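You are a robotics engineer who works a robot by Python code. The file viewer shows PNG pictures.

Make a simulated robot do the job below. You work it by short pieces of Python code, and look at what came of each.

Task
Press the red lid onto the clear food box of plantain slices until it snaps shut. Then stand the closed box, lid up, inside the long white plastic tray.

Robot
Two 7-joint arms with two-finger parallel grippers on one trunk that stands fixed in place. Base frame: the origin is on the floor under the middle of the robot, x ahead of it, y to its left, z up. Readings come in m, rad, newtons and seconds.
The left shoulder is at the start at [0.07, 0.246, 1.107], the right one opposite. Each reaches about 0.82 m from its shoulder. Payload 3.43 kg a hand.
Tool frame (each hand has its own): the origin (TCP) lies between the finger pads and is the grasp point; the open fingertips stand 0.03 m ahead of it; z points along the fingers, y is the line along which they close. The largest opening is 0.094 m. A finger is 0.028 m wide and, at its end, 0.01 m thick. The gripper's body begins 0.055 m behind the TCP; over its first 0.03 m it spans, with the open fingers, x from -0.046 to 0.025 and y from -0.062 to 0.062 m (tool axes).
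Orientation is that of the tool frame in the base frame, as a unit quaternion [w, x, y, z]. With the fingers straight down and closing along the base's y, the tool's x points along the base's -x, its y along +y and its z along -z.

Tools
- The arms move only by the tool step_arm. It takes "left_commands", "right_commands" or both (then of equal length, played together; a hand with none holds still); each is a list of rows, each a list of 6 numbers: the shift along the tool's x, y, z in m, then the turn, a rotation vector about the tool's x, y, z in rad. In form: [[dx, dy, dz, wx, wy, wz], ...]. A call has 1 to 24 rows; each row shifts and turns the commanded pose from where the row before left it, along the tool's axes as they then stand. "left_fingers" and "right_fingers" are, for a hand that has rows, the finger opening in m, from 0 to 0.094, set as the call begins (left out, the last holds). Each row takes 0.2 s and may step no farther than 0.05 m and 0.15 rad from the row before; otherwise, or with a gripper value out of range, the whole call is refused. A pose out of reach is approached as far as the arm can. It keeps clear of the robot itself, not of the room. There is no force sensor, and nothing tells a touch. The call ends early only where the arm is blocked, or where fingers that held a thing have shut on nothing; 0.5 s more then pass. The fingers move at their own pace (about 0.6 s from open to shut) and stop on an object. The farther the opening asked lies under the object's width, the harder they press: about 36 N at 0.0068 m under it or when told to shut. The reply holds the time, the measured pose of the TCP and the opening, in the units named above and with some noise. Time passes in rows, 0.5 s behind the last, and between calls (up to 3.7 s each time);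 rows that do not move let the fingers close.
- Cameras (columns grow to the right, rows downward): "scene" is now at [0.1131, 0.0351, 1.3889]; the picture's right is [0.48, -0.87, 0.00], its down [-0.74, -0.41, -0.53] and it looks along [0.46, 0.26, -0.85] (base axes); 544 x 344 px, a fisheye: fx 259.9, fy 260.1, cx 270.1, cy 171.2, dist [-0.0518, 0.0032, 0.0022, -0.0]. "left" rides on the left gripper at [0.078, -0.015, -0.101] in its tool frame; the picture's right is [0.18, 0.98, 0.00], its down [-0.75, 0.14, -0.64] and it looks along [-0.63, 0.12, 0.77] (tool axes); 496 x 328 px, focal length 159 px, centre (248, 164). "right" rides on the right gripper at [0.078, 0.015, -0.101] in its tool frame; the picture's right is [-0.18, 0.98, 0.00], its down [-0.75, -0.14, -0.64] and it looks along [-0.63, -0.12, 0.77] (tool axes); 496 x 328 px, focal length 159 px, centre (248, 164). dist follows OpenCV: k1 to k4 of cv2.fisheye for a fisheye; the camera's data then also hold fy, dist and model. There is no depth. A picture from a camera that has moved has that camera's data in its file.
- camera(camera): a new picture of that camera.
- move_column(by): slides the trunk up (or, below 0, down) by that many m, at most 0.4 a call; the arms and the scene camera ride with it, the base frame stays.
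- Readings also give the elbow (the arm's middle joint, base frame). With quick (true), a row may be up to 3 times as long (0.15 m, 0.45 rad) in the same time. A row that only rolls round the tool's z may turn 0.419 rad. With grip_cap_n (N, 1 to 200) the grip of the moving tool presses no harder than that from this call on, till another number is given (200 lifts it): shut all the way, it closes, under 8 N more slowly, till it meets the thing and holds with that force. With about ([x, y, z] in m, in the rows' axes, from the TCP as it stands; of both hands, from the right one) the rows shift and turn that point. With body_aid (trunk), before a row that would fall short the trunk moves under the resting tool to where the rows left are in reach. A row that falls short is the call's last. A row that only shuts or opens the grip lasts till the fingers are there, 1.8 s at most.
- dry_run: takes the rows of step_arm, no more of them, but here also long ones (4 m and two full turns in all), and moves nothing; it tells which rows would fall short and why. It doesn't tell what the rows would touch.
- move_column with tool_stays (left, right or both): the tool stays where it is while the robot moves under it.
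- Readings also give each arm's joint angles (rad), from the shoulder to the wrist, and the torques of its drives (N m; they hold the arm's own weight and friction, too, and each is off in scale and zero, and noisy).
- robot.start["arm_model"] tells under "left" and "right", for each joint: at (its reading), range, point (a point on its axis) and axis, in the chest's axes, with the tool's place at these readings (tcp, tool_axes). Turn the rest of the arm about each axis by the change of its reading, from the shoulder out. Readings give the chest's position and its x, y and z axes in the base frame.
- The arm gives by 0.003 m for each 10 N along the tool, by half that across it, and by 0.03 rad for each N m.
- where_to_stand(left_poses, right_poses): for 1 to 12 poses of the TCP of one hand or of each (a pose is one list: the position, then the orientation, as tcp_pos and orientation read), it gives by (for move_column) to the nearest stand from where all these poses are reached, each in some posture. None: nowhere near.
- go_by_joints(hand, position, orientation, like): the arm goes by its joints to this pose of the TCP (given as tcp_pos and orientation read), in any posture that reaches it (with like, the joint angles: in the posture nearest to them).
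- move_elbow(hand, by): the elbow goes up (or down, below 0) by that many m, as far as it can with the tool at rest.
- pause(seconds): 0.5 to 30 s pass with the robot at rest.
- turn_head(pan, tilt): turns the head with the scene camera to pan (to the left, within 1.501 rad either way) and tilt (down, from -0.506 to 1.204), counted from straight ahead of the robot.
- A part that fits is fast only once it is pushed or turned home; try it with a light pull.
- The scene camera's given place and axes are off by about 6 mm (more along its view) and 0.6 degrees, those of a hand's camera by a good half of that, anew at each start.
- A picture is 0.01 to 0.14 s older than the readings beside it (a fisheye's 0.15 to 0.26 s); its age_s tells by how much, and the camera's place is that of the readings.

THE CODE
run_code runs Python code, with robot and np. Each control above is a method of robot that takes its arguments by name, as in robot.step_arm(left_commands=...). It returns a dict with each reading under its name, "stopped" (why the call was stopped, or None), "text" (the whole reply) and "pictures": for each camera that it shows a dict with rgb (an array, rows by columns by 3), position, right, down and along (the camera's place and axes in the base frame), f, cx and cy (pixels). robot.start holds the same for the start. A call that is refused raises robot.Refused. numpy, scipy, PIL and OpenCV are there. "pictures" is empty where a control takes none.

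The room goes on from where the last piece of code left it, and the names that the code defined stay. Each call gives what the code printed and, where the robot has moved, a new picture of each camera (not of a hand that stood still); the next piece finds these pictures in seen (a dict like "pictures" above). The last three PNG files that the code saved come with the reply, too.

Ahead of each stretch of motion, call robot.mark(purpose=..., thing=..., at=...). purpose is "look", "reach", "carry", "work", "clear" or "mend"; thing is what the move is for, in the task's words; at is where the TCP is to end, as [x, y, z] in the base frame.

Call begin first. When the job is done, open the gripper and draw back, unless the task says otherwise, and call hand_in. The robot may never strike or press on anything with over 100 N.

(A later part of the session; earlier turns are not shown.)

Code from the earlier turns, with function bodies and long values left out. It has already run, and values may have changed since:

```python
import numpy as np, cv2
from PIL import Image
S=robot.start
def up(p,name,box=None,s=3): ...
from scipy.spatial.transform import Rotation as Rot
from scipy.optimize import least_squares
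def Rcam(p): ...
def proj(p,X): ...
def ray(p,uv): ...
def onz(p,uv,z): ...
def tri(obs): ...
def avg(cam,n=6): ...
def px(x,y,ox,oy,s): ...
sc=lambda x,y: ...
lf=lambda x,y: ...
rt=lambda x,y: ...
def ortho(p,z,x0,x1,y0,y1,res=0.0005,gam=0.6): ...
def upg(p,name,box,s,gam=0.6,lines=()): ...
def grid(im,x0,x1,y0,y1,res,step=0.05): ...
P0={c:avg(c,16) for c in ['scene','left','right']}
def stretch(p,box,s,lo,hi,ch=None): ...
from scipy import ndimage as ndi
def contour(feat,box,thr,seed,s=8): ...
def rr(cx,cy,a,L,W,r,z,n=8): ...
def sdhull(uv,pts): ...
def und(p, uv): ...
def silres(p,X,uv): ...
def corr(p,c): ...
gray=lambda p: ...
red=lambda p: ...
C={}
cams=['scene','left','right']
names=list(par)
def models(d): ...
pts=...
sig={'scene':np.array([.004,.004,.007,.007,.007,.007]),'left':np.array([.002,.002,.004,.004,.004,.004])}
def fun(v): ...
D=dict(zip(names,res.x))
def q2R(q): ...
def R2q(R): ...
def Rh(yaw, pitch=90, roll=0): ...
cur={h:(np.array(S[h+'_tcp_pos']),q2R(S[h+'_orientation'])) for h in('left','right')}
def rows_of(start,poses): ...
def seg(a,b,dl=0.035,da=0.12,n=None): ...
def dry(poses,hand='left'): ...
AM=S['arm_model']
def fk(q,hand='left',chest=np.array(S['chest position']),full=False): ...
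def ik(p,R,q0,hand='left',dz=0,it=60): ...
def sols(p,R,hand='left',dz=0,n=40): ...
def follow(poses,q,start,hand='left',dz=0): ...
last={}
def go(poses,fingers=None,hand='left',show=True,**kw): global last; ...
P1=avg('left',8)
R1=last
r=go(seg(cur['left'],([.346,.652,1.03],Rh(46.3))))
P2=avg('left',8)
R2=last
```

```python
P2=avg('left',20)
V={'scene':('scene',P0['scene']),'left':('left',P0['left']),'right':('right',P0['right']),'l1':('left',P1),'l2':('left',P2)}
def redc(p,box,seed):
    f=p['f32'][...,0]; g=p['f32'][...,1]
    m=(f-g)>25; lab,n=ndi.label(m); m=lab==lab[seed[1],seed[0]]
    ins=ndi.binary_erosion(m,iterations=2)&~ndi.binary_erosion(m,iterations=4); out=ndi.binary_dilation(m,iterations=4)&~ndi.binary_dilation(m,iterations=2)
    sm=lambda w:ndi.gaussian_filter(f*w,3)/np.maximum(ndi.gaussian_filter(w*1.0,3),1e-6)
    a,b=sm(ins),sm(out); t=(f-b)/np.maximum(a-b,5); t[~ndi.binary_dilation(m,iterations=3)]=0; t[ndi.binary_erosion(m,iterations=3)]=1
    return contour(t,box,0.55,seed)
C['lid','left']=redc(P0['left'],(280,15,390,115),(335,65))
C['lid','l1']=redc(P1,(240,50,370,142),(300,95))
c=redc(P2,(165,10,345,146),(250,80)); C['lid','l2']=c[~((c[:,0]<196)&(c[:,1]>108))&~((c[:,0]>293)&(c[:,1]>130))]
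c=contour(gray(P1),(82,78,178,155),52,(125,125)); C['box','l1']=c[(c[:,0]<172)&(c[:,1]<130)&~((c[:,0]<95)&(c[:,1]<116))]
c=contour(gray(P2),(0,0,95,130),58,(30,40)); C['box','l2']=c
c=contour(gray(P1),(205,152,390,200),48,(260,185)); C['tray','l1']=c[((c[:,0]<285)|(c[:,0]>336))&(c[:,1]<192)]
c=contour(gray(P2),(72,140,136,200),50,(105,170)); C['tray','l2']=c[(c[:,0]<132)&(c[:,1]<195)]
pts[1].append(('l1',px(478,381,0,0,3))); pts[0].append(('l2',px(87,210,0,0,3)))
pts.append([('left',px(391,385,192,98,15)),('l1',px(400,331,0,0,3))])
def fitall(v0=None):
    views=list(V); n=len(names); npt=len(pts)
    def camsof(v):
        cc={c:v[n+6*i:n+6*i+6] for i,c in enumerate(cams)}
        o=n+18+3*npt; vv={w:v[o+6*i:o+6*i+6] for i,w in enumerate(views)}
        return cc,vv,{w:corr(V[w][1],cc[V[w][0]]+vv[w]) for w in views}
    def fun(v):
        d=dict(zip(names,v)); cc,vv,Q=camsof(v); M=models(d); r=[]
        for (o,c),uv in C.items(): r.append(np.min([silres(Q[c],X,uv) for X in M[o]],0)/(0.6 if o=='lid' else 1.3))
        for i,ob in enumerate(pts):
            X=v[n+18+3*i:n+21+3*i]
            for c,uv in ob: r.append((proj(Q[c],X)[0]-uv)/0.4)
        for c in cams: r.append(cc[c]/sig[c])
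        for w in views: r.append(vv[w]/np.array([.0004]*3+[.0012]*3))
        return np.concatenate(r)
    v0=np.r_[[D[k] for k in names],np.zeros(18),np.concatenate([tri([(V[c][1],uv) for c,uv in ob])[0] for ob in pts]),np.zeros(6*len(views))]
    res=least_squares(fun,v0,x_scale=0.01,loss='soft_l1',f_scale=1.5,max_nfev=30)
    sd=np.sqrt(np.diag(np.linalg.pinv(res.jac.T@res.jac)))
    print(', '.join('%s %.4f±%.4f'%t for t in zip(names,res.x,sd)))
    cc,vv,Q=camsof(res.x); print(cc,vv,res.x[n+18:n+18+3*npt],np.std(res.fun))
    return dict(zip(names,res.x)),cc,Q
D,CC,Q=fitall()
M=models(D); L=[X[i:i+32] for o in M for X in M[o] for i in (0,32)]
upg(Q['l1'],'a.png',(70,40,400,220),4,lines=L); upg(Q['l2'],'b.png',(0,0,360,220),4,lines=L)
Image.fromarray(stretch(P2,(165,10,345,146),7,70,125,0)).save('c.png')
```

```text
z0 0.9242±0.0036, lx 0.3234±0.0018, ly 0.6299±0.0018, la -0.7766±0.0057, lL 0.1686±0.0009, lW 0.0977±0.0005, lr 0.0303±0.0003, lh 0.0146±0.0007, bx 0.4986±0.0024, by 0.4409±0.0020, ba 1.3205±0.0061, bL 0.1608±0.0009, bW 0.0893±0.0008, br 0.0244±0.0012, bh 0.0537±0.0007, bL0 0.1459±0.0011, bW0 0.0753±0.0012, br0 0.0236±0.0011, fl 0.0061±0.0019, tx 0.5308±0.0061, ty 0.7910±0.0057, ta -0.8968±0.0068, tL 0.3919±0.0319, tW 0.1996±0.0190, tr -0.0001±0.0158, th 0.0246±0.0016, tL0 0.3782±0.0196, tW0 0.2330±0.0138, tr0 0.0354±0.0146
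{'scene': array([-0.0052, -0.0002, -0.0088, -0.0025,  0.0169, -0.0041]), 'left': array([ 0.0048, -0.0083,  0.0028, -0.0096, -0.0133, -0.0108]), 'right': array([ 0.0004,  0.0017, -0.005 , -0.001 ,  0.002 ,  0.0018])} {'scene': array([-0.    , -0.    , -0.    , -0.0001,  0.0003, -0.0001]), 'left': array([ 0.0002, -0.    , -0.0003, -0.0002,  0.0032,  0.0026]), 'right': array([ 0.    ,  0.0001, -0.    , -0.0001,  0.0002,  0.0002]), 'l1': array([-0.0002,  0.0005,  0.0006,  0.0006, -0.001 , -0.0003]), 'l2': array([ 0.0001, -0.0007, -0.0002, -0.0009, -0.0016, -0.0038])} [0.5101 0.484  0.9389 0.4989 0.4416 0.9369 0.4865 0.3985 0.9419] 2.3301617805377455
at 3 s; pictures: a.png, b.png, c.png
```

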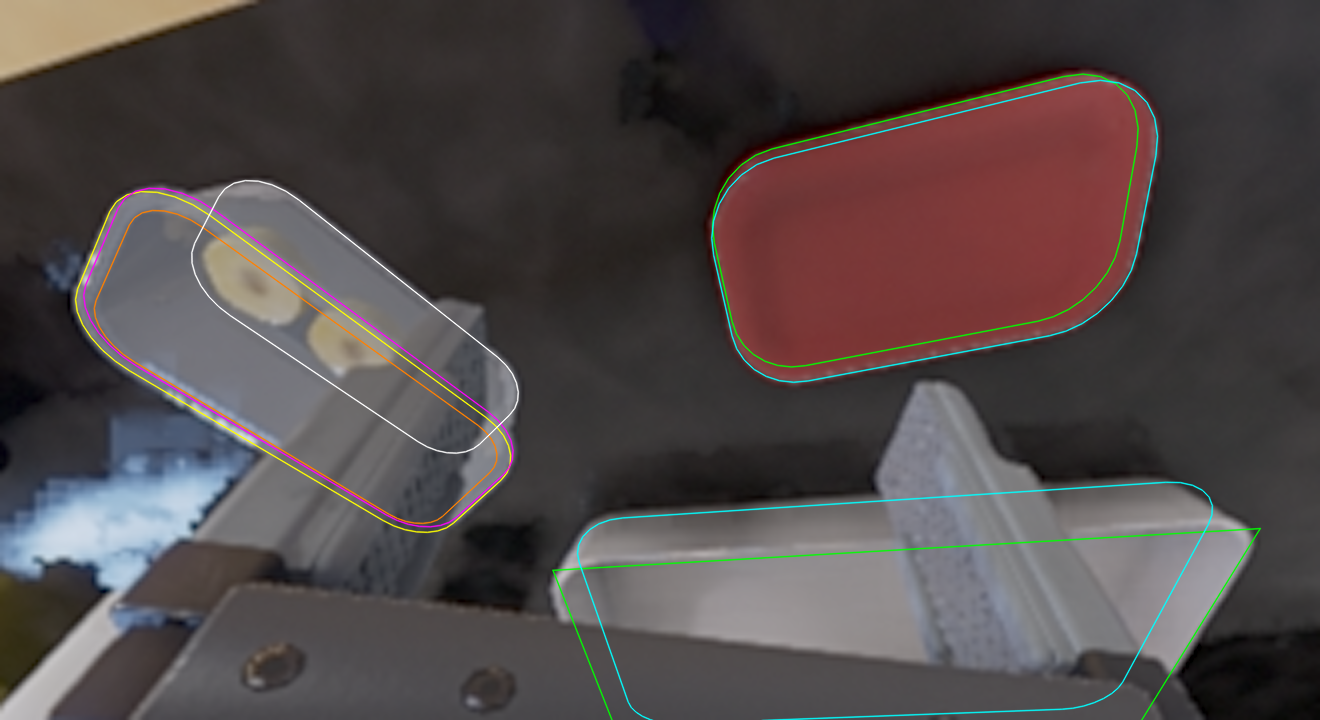

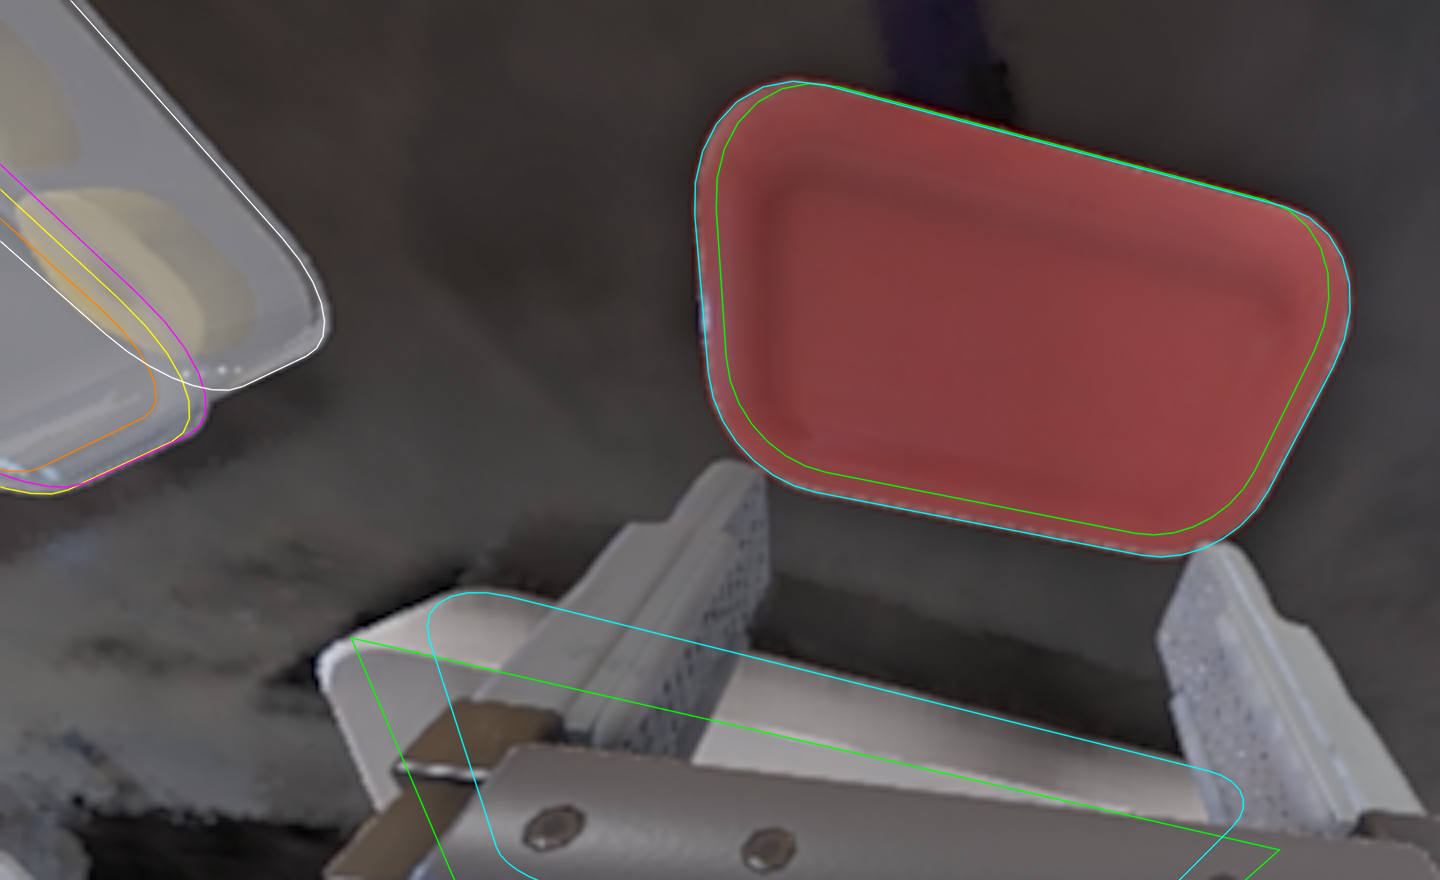

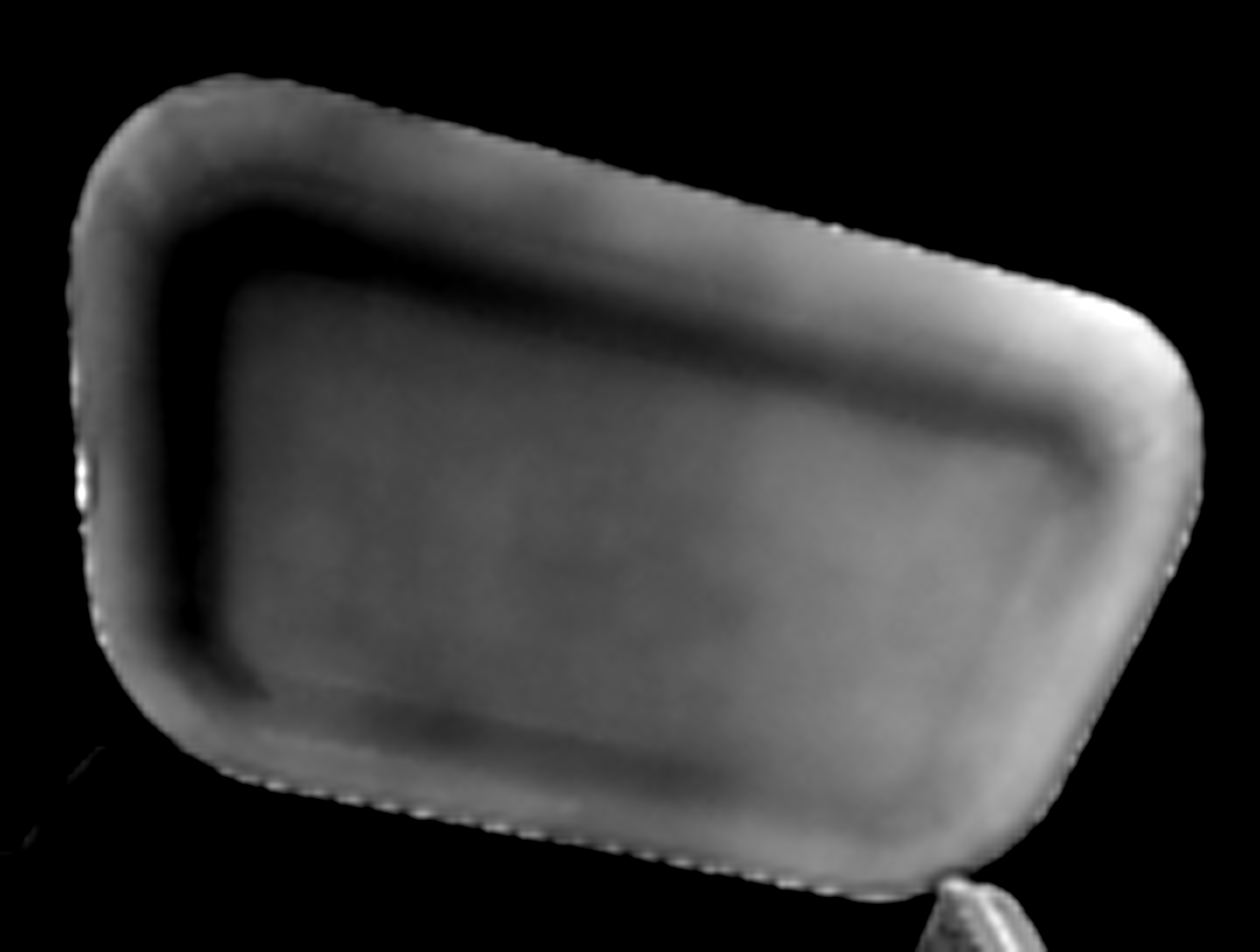

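```python
D.update(tx=.5099,ty=.7611,ta=-.9153,tL=.3695,tW=.1985,tr=.0342,th=.0501,tL0=.3493,tW0=.166,tr0=.0163)
M=models(D)
for k in [('tray','l1'),('tray','l2')]:
    r=silres(V[k[1]][1],M['tray'][0],C[k]); print(k,np.round(r,0))
C['tray','l1']=np.array([px(x,y,70,40,4) for x,y in [(556,612),(551,585),(566,560),(590,528),(620,515),(700,511),(780,506),(860,501),(1060,487),(1120,483),(1165,480),(1195,492),(1225,512),(1252,538),(1235,575),(1200,628)]])
C['tray','l2']=np.array([px(x,y,0,0,4) for x,y in [(365,785),(335,715),(318,670),(335,647),(380,622),(425,599),(480,588),(530,594),(780,661),(900,690),(1000,713),(1100,738)]])
D,CC,Q=fitall()
M=models(D); L=[X[i:i+32] for o in M for X in M[o] for i in (0,32)]
upg(Q['l1'],'a.png',(70,40,400,220),4,lines=L); upg(Q['left'],'b.png',(190,10,445,205),5,lines=L)
def totool(p,r):
    R=q2R(r['left_orientation']).as_matrix(); q=dict(p); q['position']=(p['position']-r['left_tcp_pos'])@R
    for k in('right','down','along'): q[k]=p[k]@R
    return q
for nm,pp in [('raw',P2),('corr',Q['l2'])]:
    T=totool(pp,R2); print(nm,T['position'])
    for y,ll in [(.047,[(1198,546),(1158,636),(1175,693),(1171,705),(1206,820),(1240,610),(1350,825)]),(-.047,[(765,475),(770,580),(752,622),(695,760),(715,560),(600,745)])]:
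        for a in ll:
            d=ray(T,px(*a,0,0,4))[0]; print(y,a,T['position']+d*(y-T['position'][1])/d[1])
upg(P2,'c.png',(110,100,380,220),6);
```

```text
('tray', 'l1') [-2. -2. -2. -2. -2. -2. -2. -3. -3. -3. -2. -3. -4. -5. -6. -7. -7. -7.
 -7. -7. -7. -7. -6. -6. -4. -3. -3. -3. -3. -3. -3. -3. -3. -3. -3. -3.
 -2. -2. -2. -2. -2. -2. -2. -1. -1. -1.  3.  3.  3.  3.  3.  3.  3.  3.
  3.  2.  1.  0. -0. -1. -0. -0. -1. -1. -1. -1. -2. -2. -3. -3. -3. -4.
 -4. -5. -5. -5. -5. -6. -6.]
('tray', 'l2') [ -6.  -6.  -7.  -6.  -6.  -6.  -6.  -7.  -6.  -6.  -7.  -7.  -7.  -7.
  -7.  -7.  -7.  -8.  -7.  -6.  -5.  -4.  -4.  -3.  -4.  -4.  -4.  -3.
  -3.  -3.  -3.  -3.  -3.  -3.  -3. -10. -11. -12. -14. -16. -18. -19.
 -21. -23. -24. -26. -28. -29. -31. -34. -36. -35. -33. -31. -29. -28.
 -26. -24. -23. -21. -19. -17. -16. -14. -16. -18. -21. -23. -26. -28.
 -30. -32. -31. -32. -32. -31. -30. -30. -30. -30. -30.  -4.  -4.  -4.
  -4.  -4.  -5.  -5.  -5.]
z0 0.9232±0.0032, lx 0.3248±0.0014, ly 0.6343±0.0014, la -0.7814±0.0037, lL 0.1712±0.0008, lW 0.0987±0.0005, lr 0.0309±0.0003, lh 0.0154±0.0007, bx 0.5003±0.0019, by 0.4433±0.0015, ba 1.3223±0.0055, bL 0.1627±0.0008, bW 0.0898±0.0008, br 0.0261±0.0012, bh 0.0529±0.0007, bL0 0.1474±0.0010, bW0 0.0765±0.0012, br0 0.0236±0.0011, fl 0.0068±0.0020, tx 0.5180±0.0028, ty 0.7772±0.0030, ta -0.9146±0.0056, tL 0.3841±0.0033, tW 0.2066±0.0038, tr 0.0365±0.0049, th 0.0404±0.0018, tL0 0.3628±0.0046, tW0 0.1913±0.0052, tr0 0.0264±0.0043
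{'scene': array([ 0.0007,  0.0036, -0.0051,  0.0035,  0.006 , -0.0014]), 'left': array([ 0.002 , -0.002 ,  0.0045,  0.0022, -0.0024,  0.0001]), 'right': array([ 0.0009,  0.0022, -0.0045, -0.0012,  0.0024,  0.0018])} {'scene': array([ 0.    ,  0.    , -0.    ,  0.0001,  0.0002, -0.    ]), 'left': array([ 0.0002, -0.0001,  0.0001,  0.0003,  0.0007,  0.0008]), 'right': array([ 0.    ,  0.0001, -0.    , -0.0001,  0.0002,  0.0002]), 'l1': array([-0.0002,  0.0003, -0.0001, -0.0006, -0.0009,  0.0004]), 'l2': array([ 0.0001, -0.0002,  0.0001,  0.0004, -0.    , -0.0013])} [0.512  0.4869 0.9369 0.5004 0.4436 0.9355 0.488  0.4003 0.9402] 0.5025479341934381
raw [ 0.0778 -0.0136 -0.1024]
0.047 (1198, 546) [0.0129 0.047  0.0277]
0.047 (1158, 636) [-0.0139  0.047   0.0276]
0.047 (1175, 693) [-0.0145  0.047   0.0066]
0.047 (1171, 705) [-0.0176  0.047   0.0058]
0.047 (1206, 820) [-0.0177  0.047  -0.0266]
0.047 (1240, 610) [ 0.0155  0.047  -0.0013]
0.047 (1350, 825) [ 0.0156  0.047  -0.051 ]
-0.047 (765, 475) [ 0.0193 -0.047   0.0136]
-0.047 (770, 580) [-0.0051 -0.047   0.0139]
-0.047 (752, 622) [-0.0062 -0.047   0.0003]
-0.047 (695, 760) [-0.01   -0.047  -0.0327]
-0.047 (715, 560) [ 0.018  -0.047  -0.0153]
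-0.047 (600, 745) [ 0.0174 -0.047  -0.0539]
corr [ 0.077  -0.0113 -0.0975]
0.047 (1198, 546) [0.0144 0.047  0.0289]
0.047 (1158, 636) [-0.0116  0.047   0.0289]
0.047 (1175, 693) [-0.0121  0.047   0.0084]
0.047 (1171, 705) [-0.0152  0.047   0.0076]
0.047 (1206, 820) [-0.0152  0.047  -0.0238]
0.047 (1240, 610) [0.0169 0.047  0.0007]
0.047 (1350, 825) [ 0.017   0.047  -0.0476]
-0.047 (765, 475) [ 0.0154 -0.047   0.0251]
-0.047 (770, 580) [-0.0103 -0.047   0.0254]
-0.047 (752, 622) [-0.0116 -0.047   0.0112]
-0.047 (695, 760) [-0.0159 -0.047  -0.0235]
-0.047 (715, 560) [ 0.0138 -0.047  -0.0052]
-0.047 (600, 745) [ 0.0129 -0.047  -0.0459]
at 3 s; pictures: a.png, b.png, c.png
```

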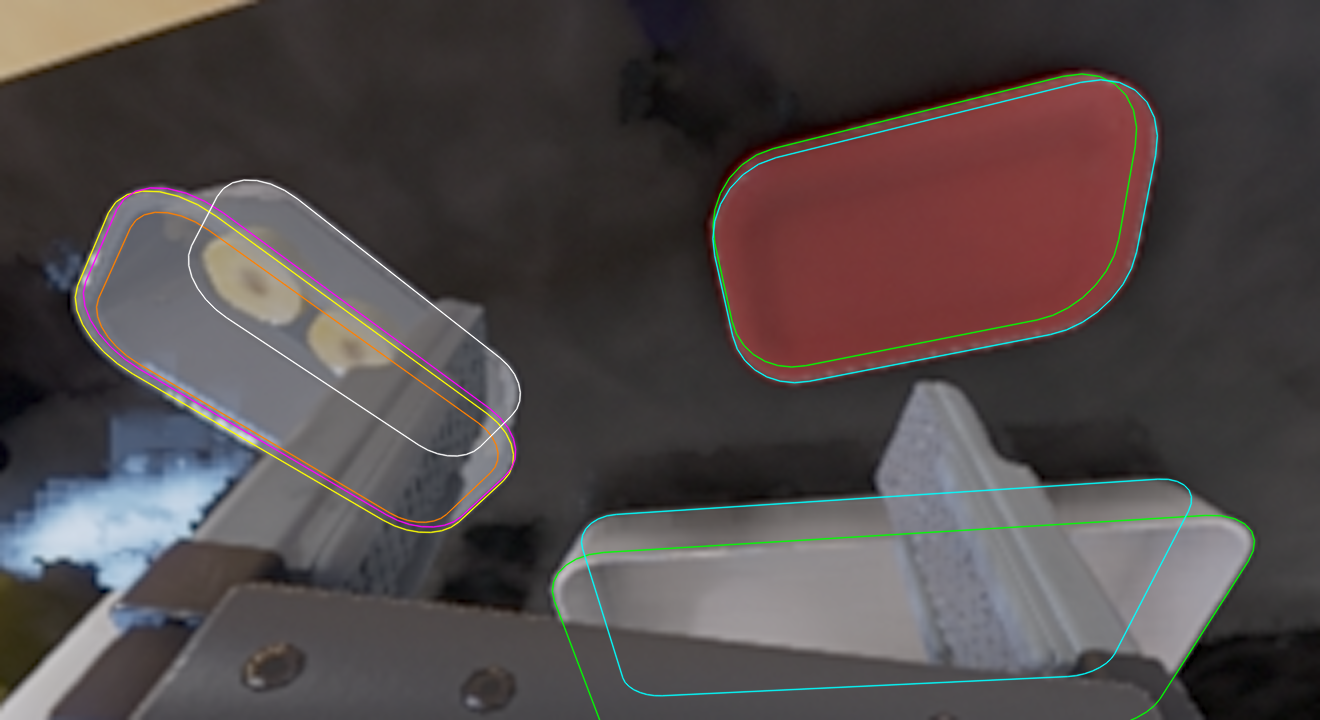

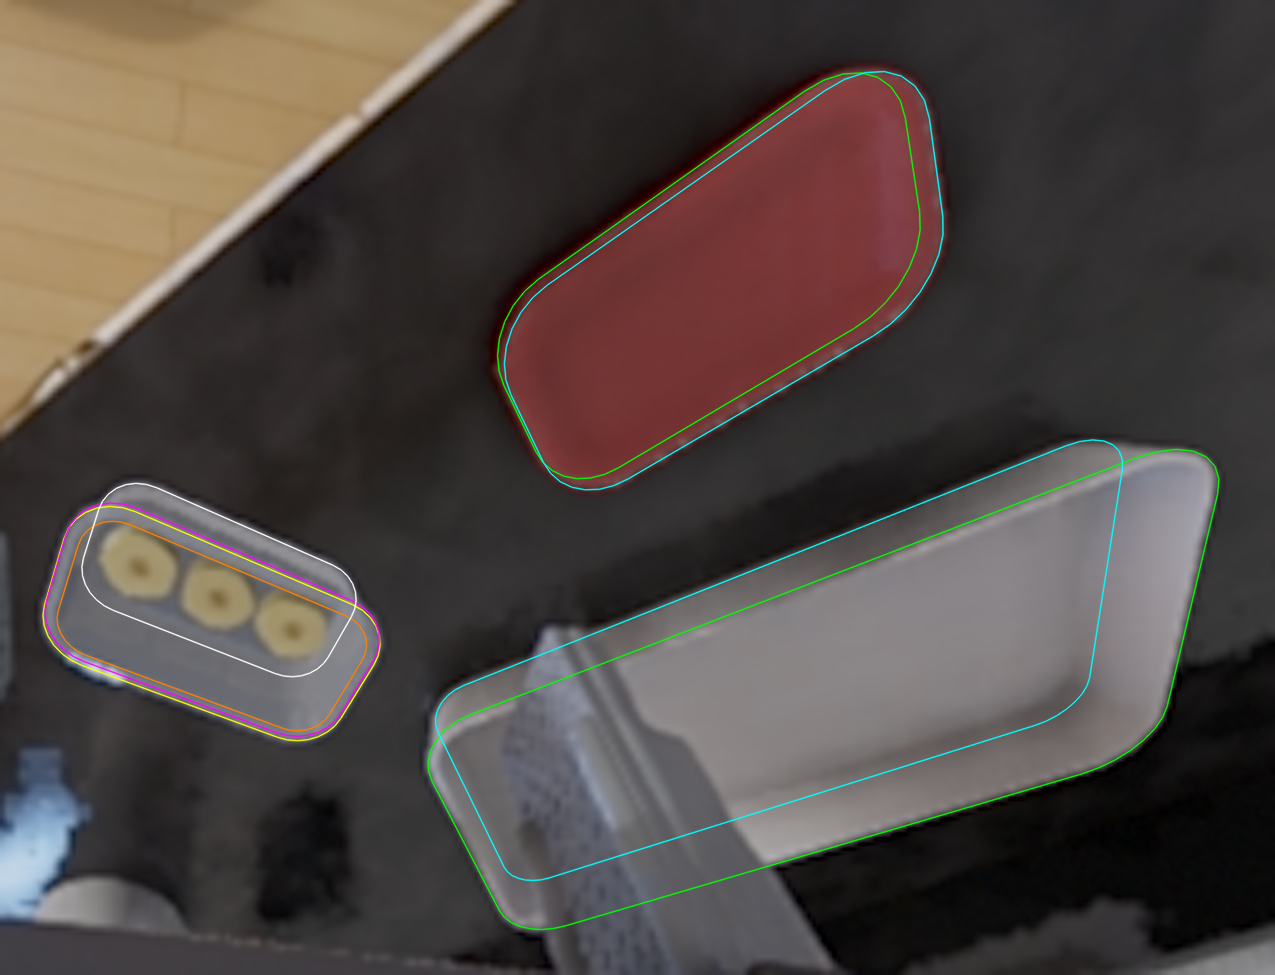

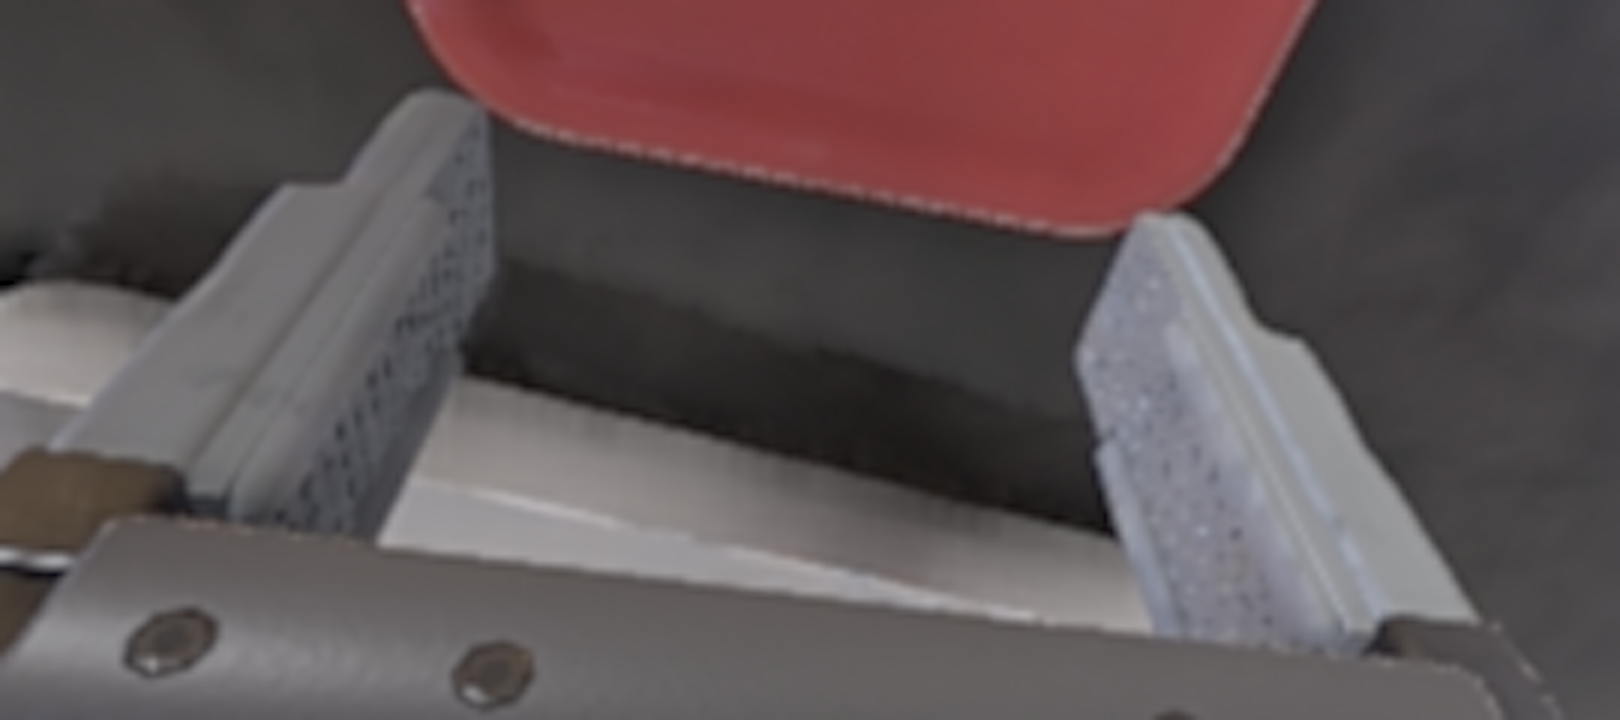

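```python
RIM={'l1':np.array([px(x,y,70,40,4) for x,y in [(600,563),(700,558),(800,553),(1100,534),(1200,528)]]),
     'l2':np.array([px(x,y,0,0,4) for x,y in [(420,660),(480,672),(740,722),(900,754),(1100,800)]]),
     'left':np.array([px(x,y,190,10,5) for x,y in [(480,717),(680,641),(900,556),(1100,480)]]),
     'scene':np.array([px(x,y,80,25,8) for x,y in [(200,485),(420,418),(560,385),(680,357),(790,332)]])}
TIP=[((.0135,.047,.0295),px(1133,215,110,100,6)),((-.0135,.047,.0295),px(1076,354,110,100,6)),((.0135,-.047,.0295),px(487,100,110,100,6)),((-.0135,-.047,.0295),px(496,268,110,100,6))]
# nominal camera in the tool frame, from averaged readings
rs_=[robot.camera(camera='left') for i in range(10)]
print(rs_[0].keys())
```

```text
dict_keys(['stopped', 'text', 'taken', 'pictures'])
at 3 s; pictures: none, as the robot has not moved
```

```python
Ts=[totool(P0['left'],S),totool(P1,R1),totool(P2,R2)]
for T in Ts: print([T[k] for k in('position','right','down','along')])
TN=dict(f=159.3,cx=248.,cy=164.,position=np.array([.078,-.015,-.101]))
for k in('right','down','along'): TN[k]=np.mean([T[k] for T in Ts],0)
print([ (r['pictures']['left']['position'],r['pictures']['left']['along']) for r in rs_[:3]])
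EXTRA=[]
def fitall(nfev=30):
    views=list(V); n=len(names); npt=len(pts)
    def camsof(v):
        cc={c:v[n+6*i:n+6*i+6] for i,c in enumerate(cams)}
        o=n+18+3*npt; vv={w:v[o+6*i:o+6*i+6] for i,w in enumerate(views)}
        return cc,vv,{w:corr(V[w][1],cc[V[w][0]]+vv[w]) for w in views}
    def fun(v):
        d=dict(zip(names,v)); cc,vv,Q=camsof(v); M=models(d); r=[]
        for (o,c),uv in C.items(): r.append(np.min([silres(Q[c],X,uv) for X in M[o]],0)/(0.6 if o=='lid' else 1.3))
        for c,uv in RIM.items(): r.append(silres(Q[c],rr(d['tx'],d['ty'],d['ta'],d['tL']-.004,d['tW']-.004,d['tr'],d['z0']+d['th']),uv)/0.6)
        T=corr(TN,cc['left'])
        for X,uv in TIP: r.append((proj(T,np.array(X))[0]-uv)/1.0)
        for i,ob in enumerate(pts):
            X=v[n+18+3*i:n+21+3*i]
            for c,uv in ob: r.append((proj(Q[c],X)[0]-uv)/0.4)
        for c in cams: r.append(cc[c]/sig[c])
        for w in views: r.append(vv[w]/np.array([.0006]*3+[.0015]*3))
        for f in EXTRA: r.append(f(d,Q))
        return np.concatenate(r)
    v0=np.r_[[D[k] for k in names],np.concatenate([CC[c] for c in cams]),np.concatenate([tri([(V[c][1],uv) for c,uv in ob])[0] for ob in pts]),np.zeros(6*len(views))]
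    res=least_squares(fun,v0,x_scale=0.01,loss='soft_l1',f_scale=1.5,max_nfev=nfev)
    sd=np.sqrt(np.diag(np.linalg.pinv(res.jac.T@res.jac)))
    print(', '.join('%s %.4f±%.4f'%t for t in zip(names,res.x,sd)))
    cc,vv,Q=camsof(res.x); print(cc,res.x[n+18:n+18+3*npt],np.std(res.fun))
    T=corr(TN,cc['left']); print('tips',[proj(T,np.array(X))[0]-uv for X,uv in TIP])
    return dict(zip(names,res.x)),cc,Q
D,CC,Q=fitall()
M=models(D); L=[X[i:i+32] for o in M for X in M[o] for i in (0,32)]
upg(Q['l1'],'a.png',(70,40,400,220),4,lines=L); upg(Q['scene'],'b.png',(80,25,250,150),8,lines=L)
def ortho2(p,c,a,z,hl,hw,res=0.0002,gam=.6,lines=()):
    u=np.arange(-hl,hl,res); v=np.arange(hw,-hw,-res); U,W=np.meshgrid(u,v); ca,sa=np.cos(a),np.sin(a)
    X=np.c_[(c[0]+ca*U-sa*W).ravel(),(c[1]+sa*U+ca*W).ravel(),np.full(U.size,z)]
    uv=proj(p,X).astype(np.float32)
    im=cv2.remap(p['f32'],uv[:,0].reshape(U.shape),uv[:,1].reshape(U.shape),cv2.INTER_CUBIC)
    im=np.ascontiguousarray((255*np.clip(im/255,0,1)**gam).astype(np.uint8))
    for i,Ln in enumerate(lines):
        d=Ln[:,:2]-c[:2]; q=np.c_[(d@[ca,sa]+hl)/res,(hw-d@[-sa,ca])/res]
        cv2.polylines(im,[np.round(q*16).astype(np.int32)],True,[(0,255,0),(0,255,255),(255,255,0)][i%3],1,cv2.LINE_AA,4)
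    return im
Image.fromarray(ortho2(Q['l2'],np.array([D['lx'],D['ly']]),D['la'],D['z0']+D['lh'],.1,.065,.00015,lines=[L[1]])).save('c.png')
```

```text
[array([ 0.0773, -0.014 , -0.1016]), array([ 0.1841,  0.983 , -0.0003]), array([-0.7529,  0.1409, -0.6429]), array([-0.6318,  0.1186,  0.766 ])]
[array([ 0.0778, -0.0136, -0.1019]), array([0.1854, 0.9827, 0.0008]), array([-0.7533,  0.1426, -0.642 ]), array([-0.6311,  0.1184,  0.7667])]
[array([ 0.0778, -0.0136, -0.1024]), array([ 0.1847,  0.9828, -0.0009]), array([-0.7544,  0.1412, -0.6409]), array([-0.6298,  0.1191,  0.7676])]
[(array([0.3023, 0.5852, 1.1324]), array([ 0.3528,  0.5372, -0.7662])), (array([0.3023, 0.5852, 1.1324]), array([ 0.3528,  0.5372, -0.7662])), (array([0.3023, 0.5852, 1.1324]), array([ 0.3528,  0.5372, -0.7662]))]
z0 0.9227±0.0018, lx 0.3249±0.0009, ly 0.6368±0.0009, la -0.7791±0.0034, lL 0.1715±0.0008, lW 0.0989±0.0005, lr 0.0309±0.0003, lh 0.0155±0.0007, bx 0.5012±0.0014, by 0.4459±0.0009, ba 1.3238±0.0055, bL 0.1629±0.0009, bW 0.0901±0.0008, br 0.0263±0.0012, bh 0.0529±0.0007, bL0 0.1476±0.0010, bW0 0.0767±0.0011, br0 0.0236±0.0011, fl 0.0069±0.0020, tx 0.5195±0.0020, ty 0.7816±0.0022, ta -0.9076±0.0049, tL 0.3843±0.0029, tW 0.2024±0.0018, tr 0.0304±0.0024, th 0.0409±0.0016, tL0 0.3636±0.0044, tW0 0.1949±0.0041, tr0 0.0258±0.0043
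{'scene': array([ 0.0001,  0.0032, -0.0048,  0.0048,  0.0053, -0.0031]), 'left': array([ 0.0034, -0.0004,  0.0057,  0.0031, -0.    , -0.0015]), 'right': array([ 0.002 ,  0.0025, -0.0044, -0.0012,  0.0035,  0.0017])} [0.5128 0.4897 0.9364 0.5012 0.4463 0.935  0.4889 0.4029 0.9397] 0.5351535433927026
tips [array([0.5834, 0.0829]), array([-0.3565,  0.3158]), array([0.5845, 0.4991]), array([ 0.1789, -0.2037])]
at 3 s; pictures: a.png, b.png, c.png
```

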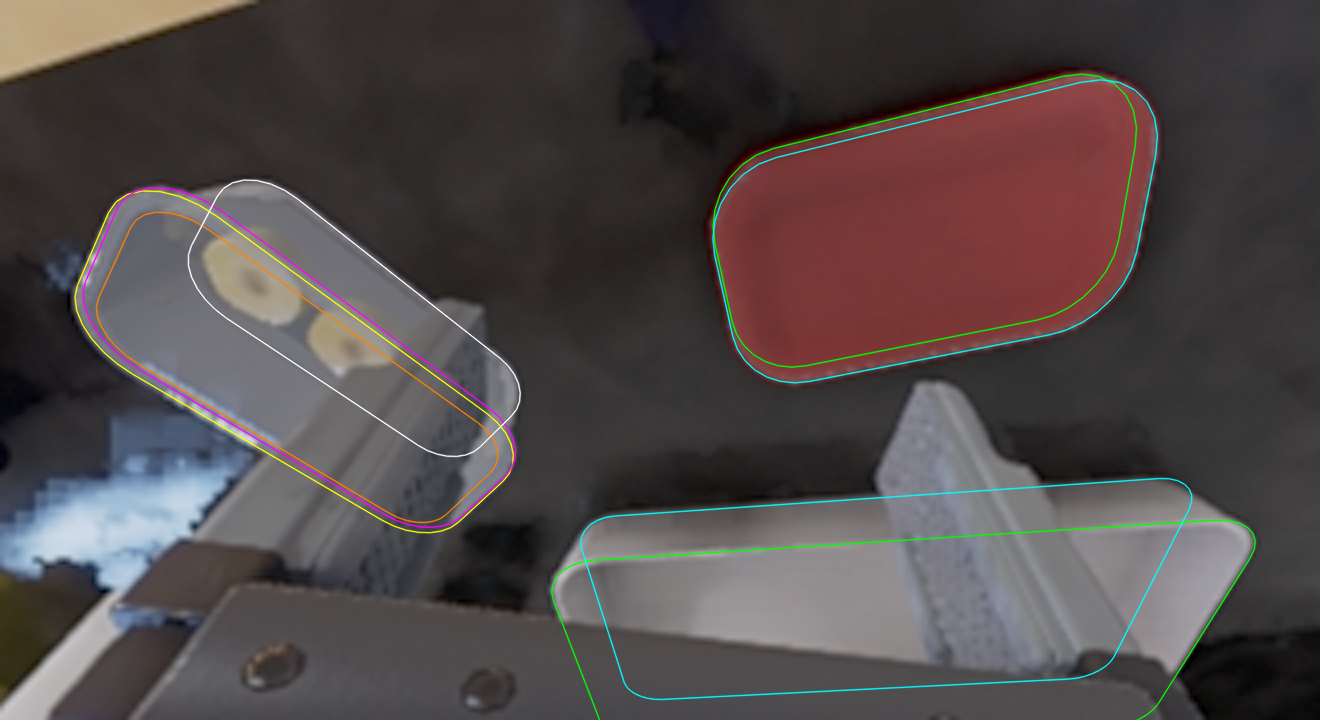

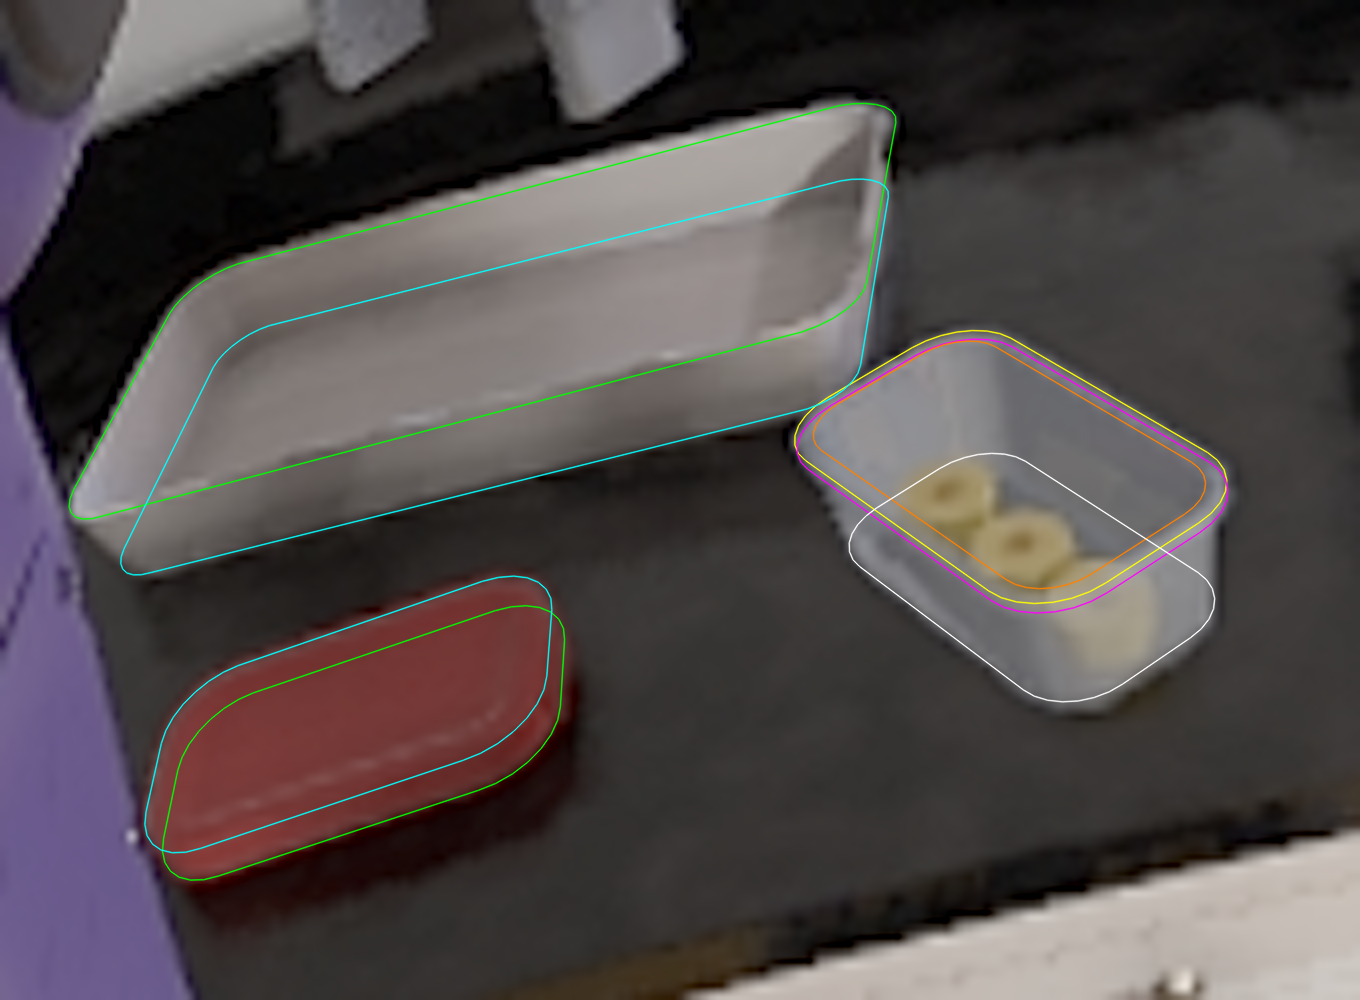

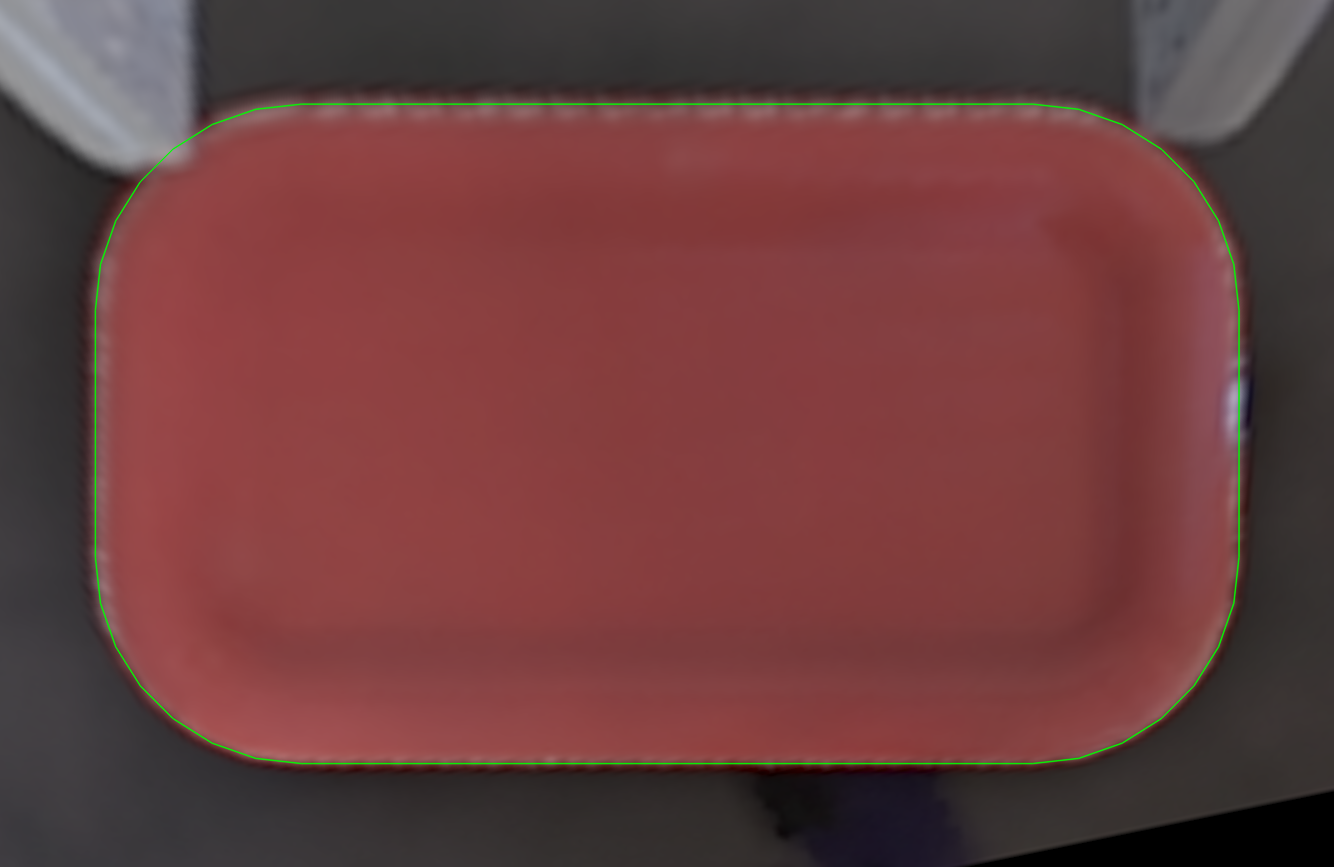

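```python
TN['position']=np.mean([T['position'] for T in Ts],0)
for k in [k for k in C if k[0]=='tray']: C[k]=C[k][::3]
D,CC,Q=fitall()
yl=np.degrees(D['la'])+180; u=np.array([np.cos(np.radians(yl)),np.sin(np.radians(yl)),0]); lc=np.array([D['lx'],D['ly'],0])
g=lc-u*(D['lL']/2-0.0189+0.014); print(g,yl)
pre=g-u*0.008+[0,0,0.983]
dry([(pre,Rh(yl)),(g+[0,0,.955],Rh(yl)),(g+[0,0,1.04],Rh(yl)),([.481,.367,1.04],Rh(75.8)),([.481,.367,0.995],Rh(75.8))])
robot.mark(purpose='reach',thing='red lid',at=(g+[0,0,.955]).tolist())
r=go(seg(cur['left'],(pre,Rh(yl)),da=0.14),fingers=0.094)
P3=avg('left',10); R3=last
M=models(D); L=[X[i:i+32] for o in M for X in M[o] for i in (0,32)]
upg(corr(P3,CC['left']),'a.png',(0,0,496,328),3,lines=L[:2]);
```

```text
z0 0.9222±0.0018, lx 0.3251±0.0009, ly 0.6357±0.0009, la -0.7806±0.0035, lL 0.1715±0.0008, lW 0.0989±0.0005, lr 0.0309±0.0003, lh 0.0153±0.0007, bx 0.5008±0.0014, by 0.4447±0.0009, ba 1.3230±0.0055, bL 0.1628±0.0009, bW 0.0900±0.0008, br 0.0263±0.0012, bh 0.0529±0.0007, bL0 0.1475±0.0010, bW0 0.0765±0.0012, br0 0.0235±0.0011, fl 0.0068±0.0020, tx 0.5205±0.0024, ty 0.7806±0.0026, ta -0.9052±0.0058, tL 0.3849±0.0037, tW 0.2029±0.0024, tr 0.0309±0.0033, th 0.0403±0.0021, tL0 0.3619±0.0063, tW0 0.1963±0.0057, tr0 0.0258±0.0068
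{'scene': array([ 0.001 ,  0.0039, -0.0029,  0.0055,  0.0044, -0.0034]), 'left': array([ 0.0025, -0.0013,  0.006 ,  0.0035, -0.0011, -0.0002]), 'right': array([ 0.0015,  0.0021, -0.004 , -0.001 ,  0.0028,  0.0015])} [0.5124 0.4885 0.9359 0.5008 0.4451 0.9347 0.4887 0.4016 0.9389] 0.5162381353842386
tips [array([ 0.4122, -0.1106]), array([-0.4624,  0.155 ]), array([0.4211, 0.4698]), array([ 0.0802, -0.237 ])]
[0.3826 0.5788 0.    ] 135.27382025139158
every row is in reach
t 6.3 pos [0.39   0.5729 0.9823] err [ 0.0018 -0.0003 -0.0007] rot [ 0.0018 -0.0008 -0.0034] w 0.0938 stopped None 
  q [2.293, -0.002, -1.112, 1.681, 1.211, -1.365, 1.403] tq [11.45, -3.59, -6.73, -3.83, 0.05, -0.08, -0.01] chest [-0.0006, -0.0006, 1.1063]
at 6 s; pictures: scene, left, a.png
```

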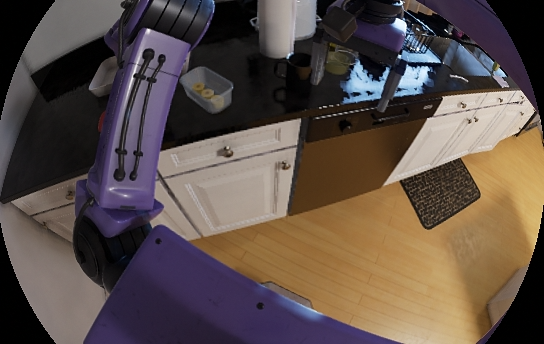

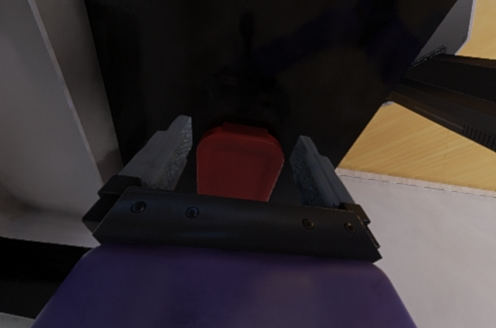

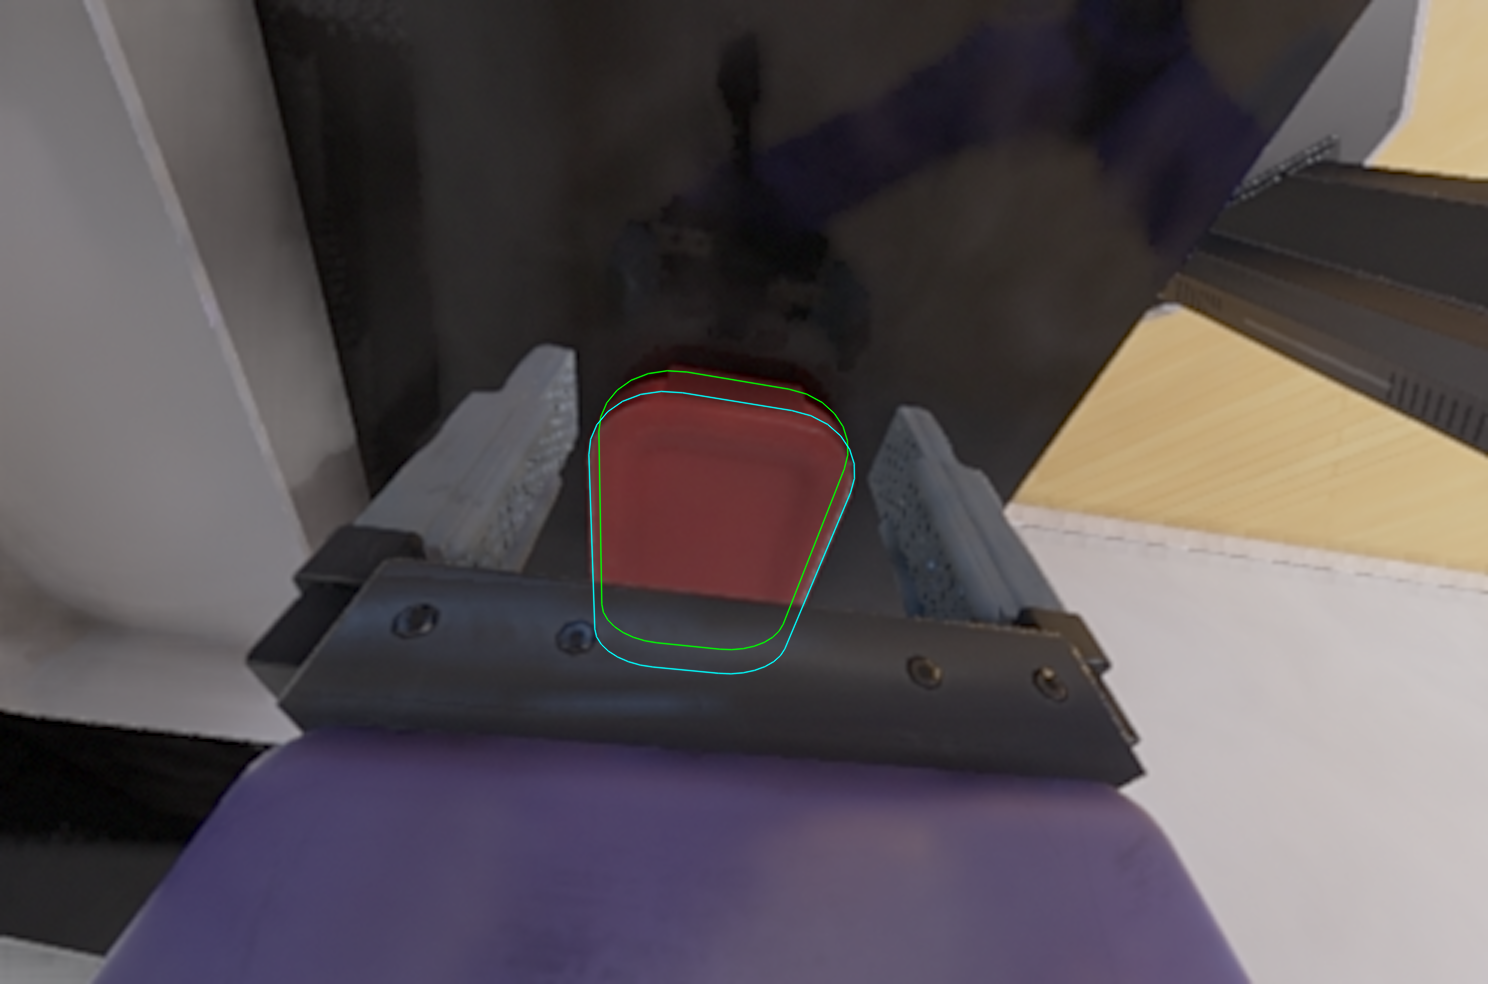

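```python
V['l3']=('left',P3)
f=red(P3)-P3['f32'][...,1]
c=contour(red(P3),(190,115,292,200),29,(240,160)); C['lid','l3']=c[(c[:,1]<190)&(c[:,1]>147)&(c[:,0]>194)&(c[:,0]<287)]
print(len(C['lid','l3']))
C['lid','l3']=np.vstack([C['lid','l3']])
D,CC,Q=fitall()
M=models(D); L=[X[i:i+32] for o in M for X in M[o] for i in (0,32)]
upg(Q['l3'],'a.png',(180,100,310,205),10,lines=L[:2],gam=.5);upg(Q['l3'],'b.png',(180,100,310,205),10,gam=.5);
PR=avg('right',4); upg(PR,'c.png',(300,0,496,200),6);
```

```text
43
z0 0.9238±0.0014, lx 0.3245±0.0006, ly 0.6357±0.0006, la -0.7810±0.0034, lL 0.1708±0.0007, lW 0.0985±0.0004, lr 0.0309±0.0003, lh 0.0155±0.0007, bx 0.4996±0.0010, by 0.4453±0.0007, ba 1.3231±0.0055, bL 0.1623±0.0008, bW 0.0899±0.0008, br 0.0264±0.0012, bh 0.0526±0.0007, bL0 0.1470±0.0010, bW0 0.0765±0.0011, br0 0.0234±0.0011, fl 0.0068±0.0021, tx 0.5191±0.0022, ty 0.7802±0.0023, ta -0.9062±0.0058, tL 0.3837±0.0036, tW 0.2024±0.0023, tr 0.0308±0.0033, th 0.0402±0.0021, tL0 0.3611±0.0062, tW0 0.1956±0.0056, tr0 0.0259±0.0067
{'scene': array([ 0.    ,  0.0032, -0.0022,  0.0056,  0.0035, -0.0032]), 'left': array([ 0.0028, -0.0011,  0.0056,  0.0046, -0.0005,  0.0003]), 'right': array([ 0.0023,  0.0018, -0.0049, -0.0007,  0.0035,  0.0014])} [0.5111 0.489  0.9374 0.4996 0.4457 0.9361 0.4876 0.4023 0.94  ] 0.5149583708079547
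tips [array([-0.1535, -0.0758]), array([-0.9351,  0.1414]), array([0.148, 0.589]), array([-0.1761, -0.1851])]
at 6 s; pictures: a.png, b.png, c.png
```

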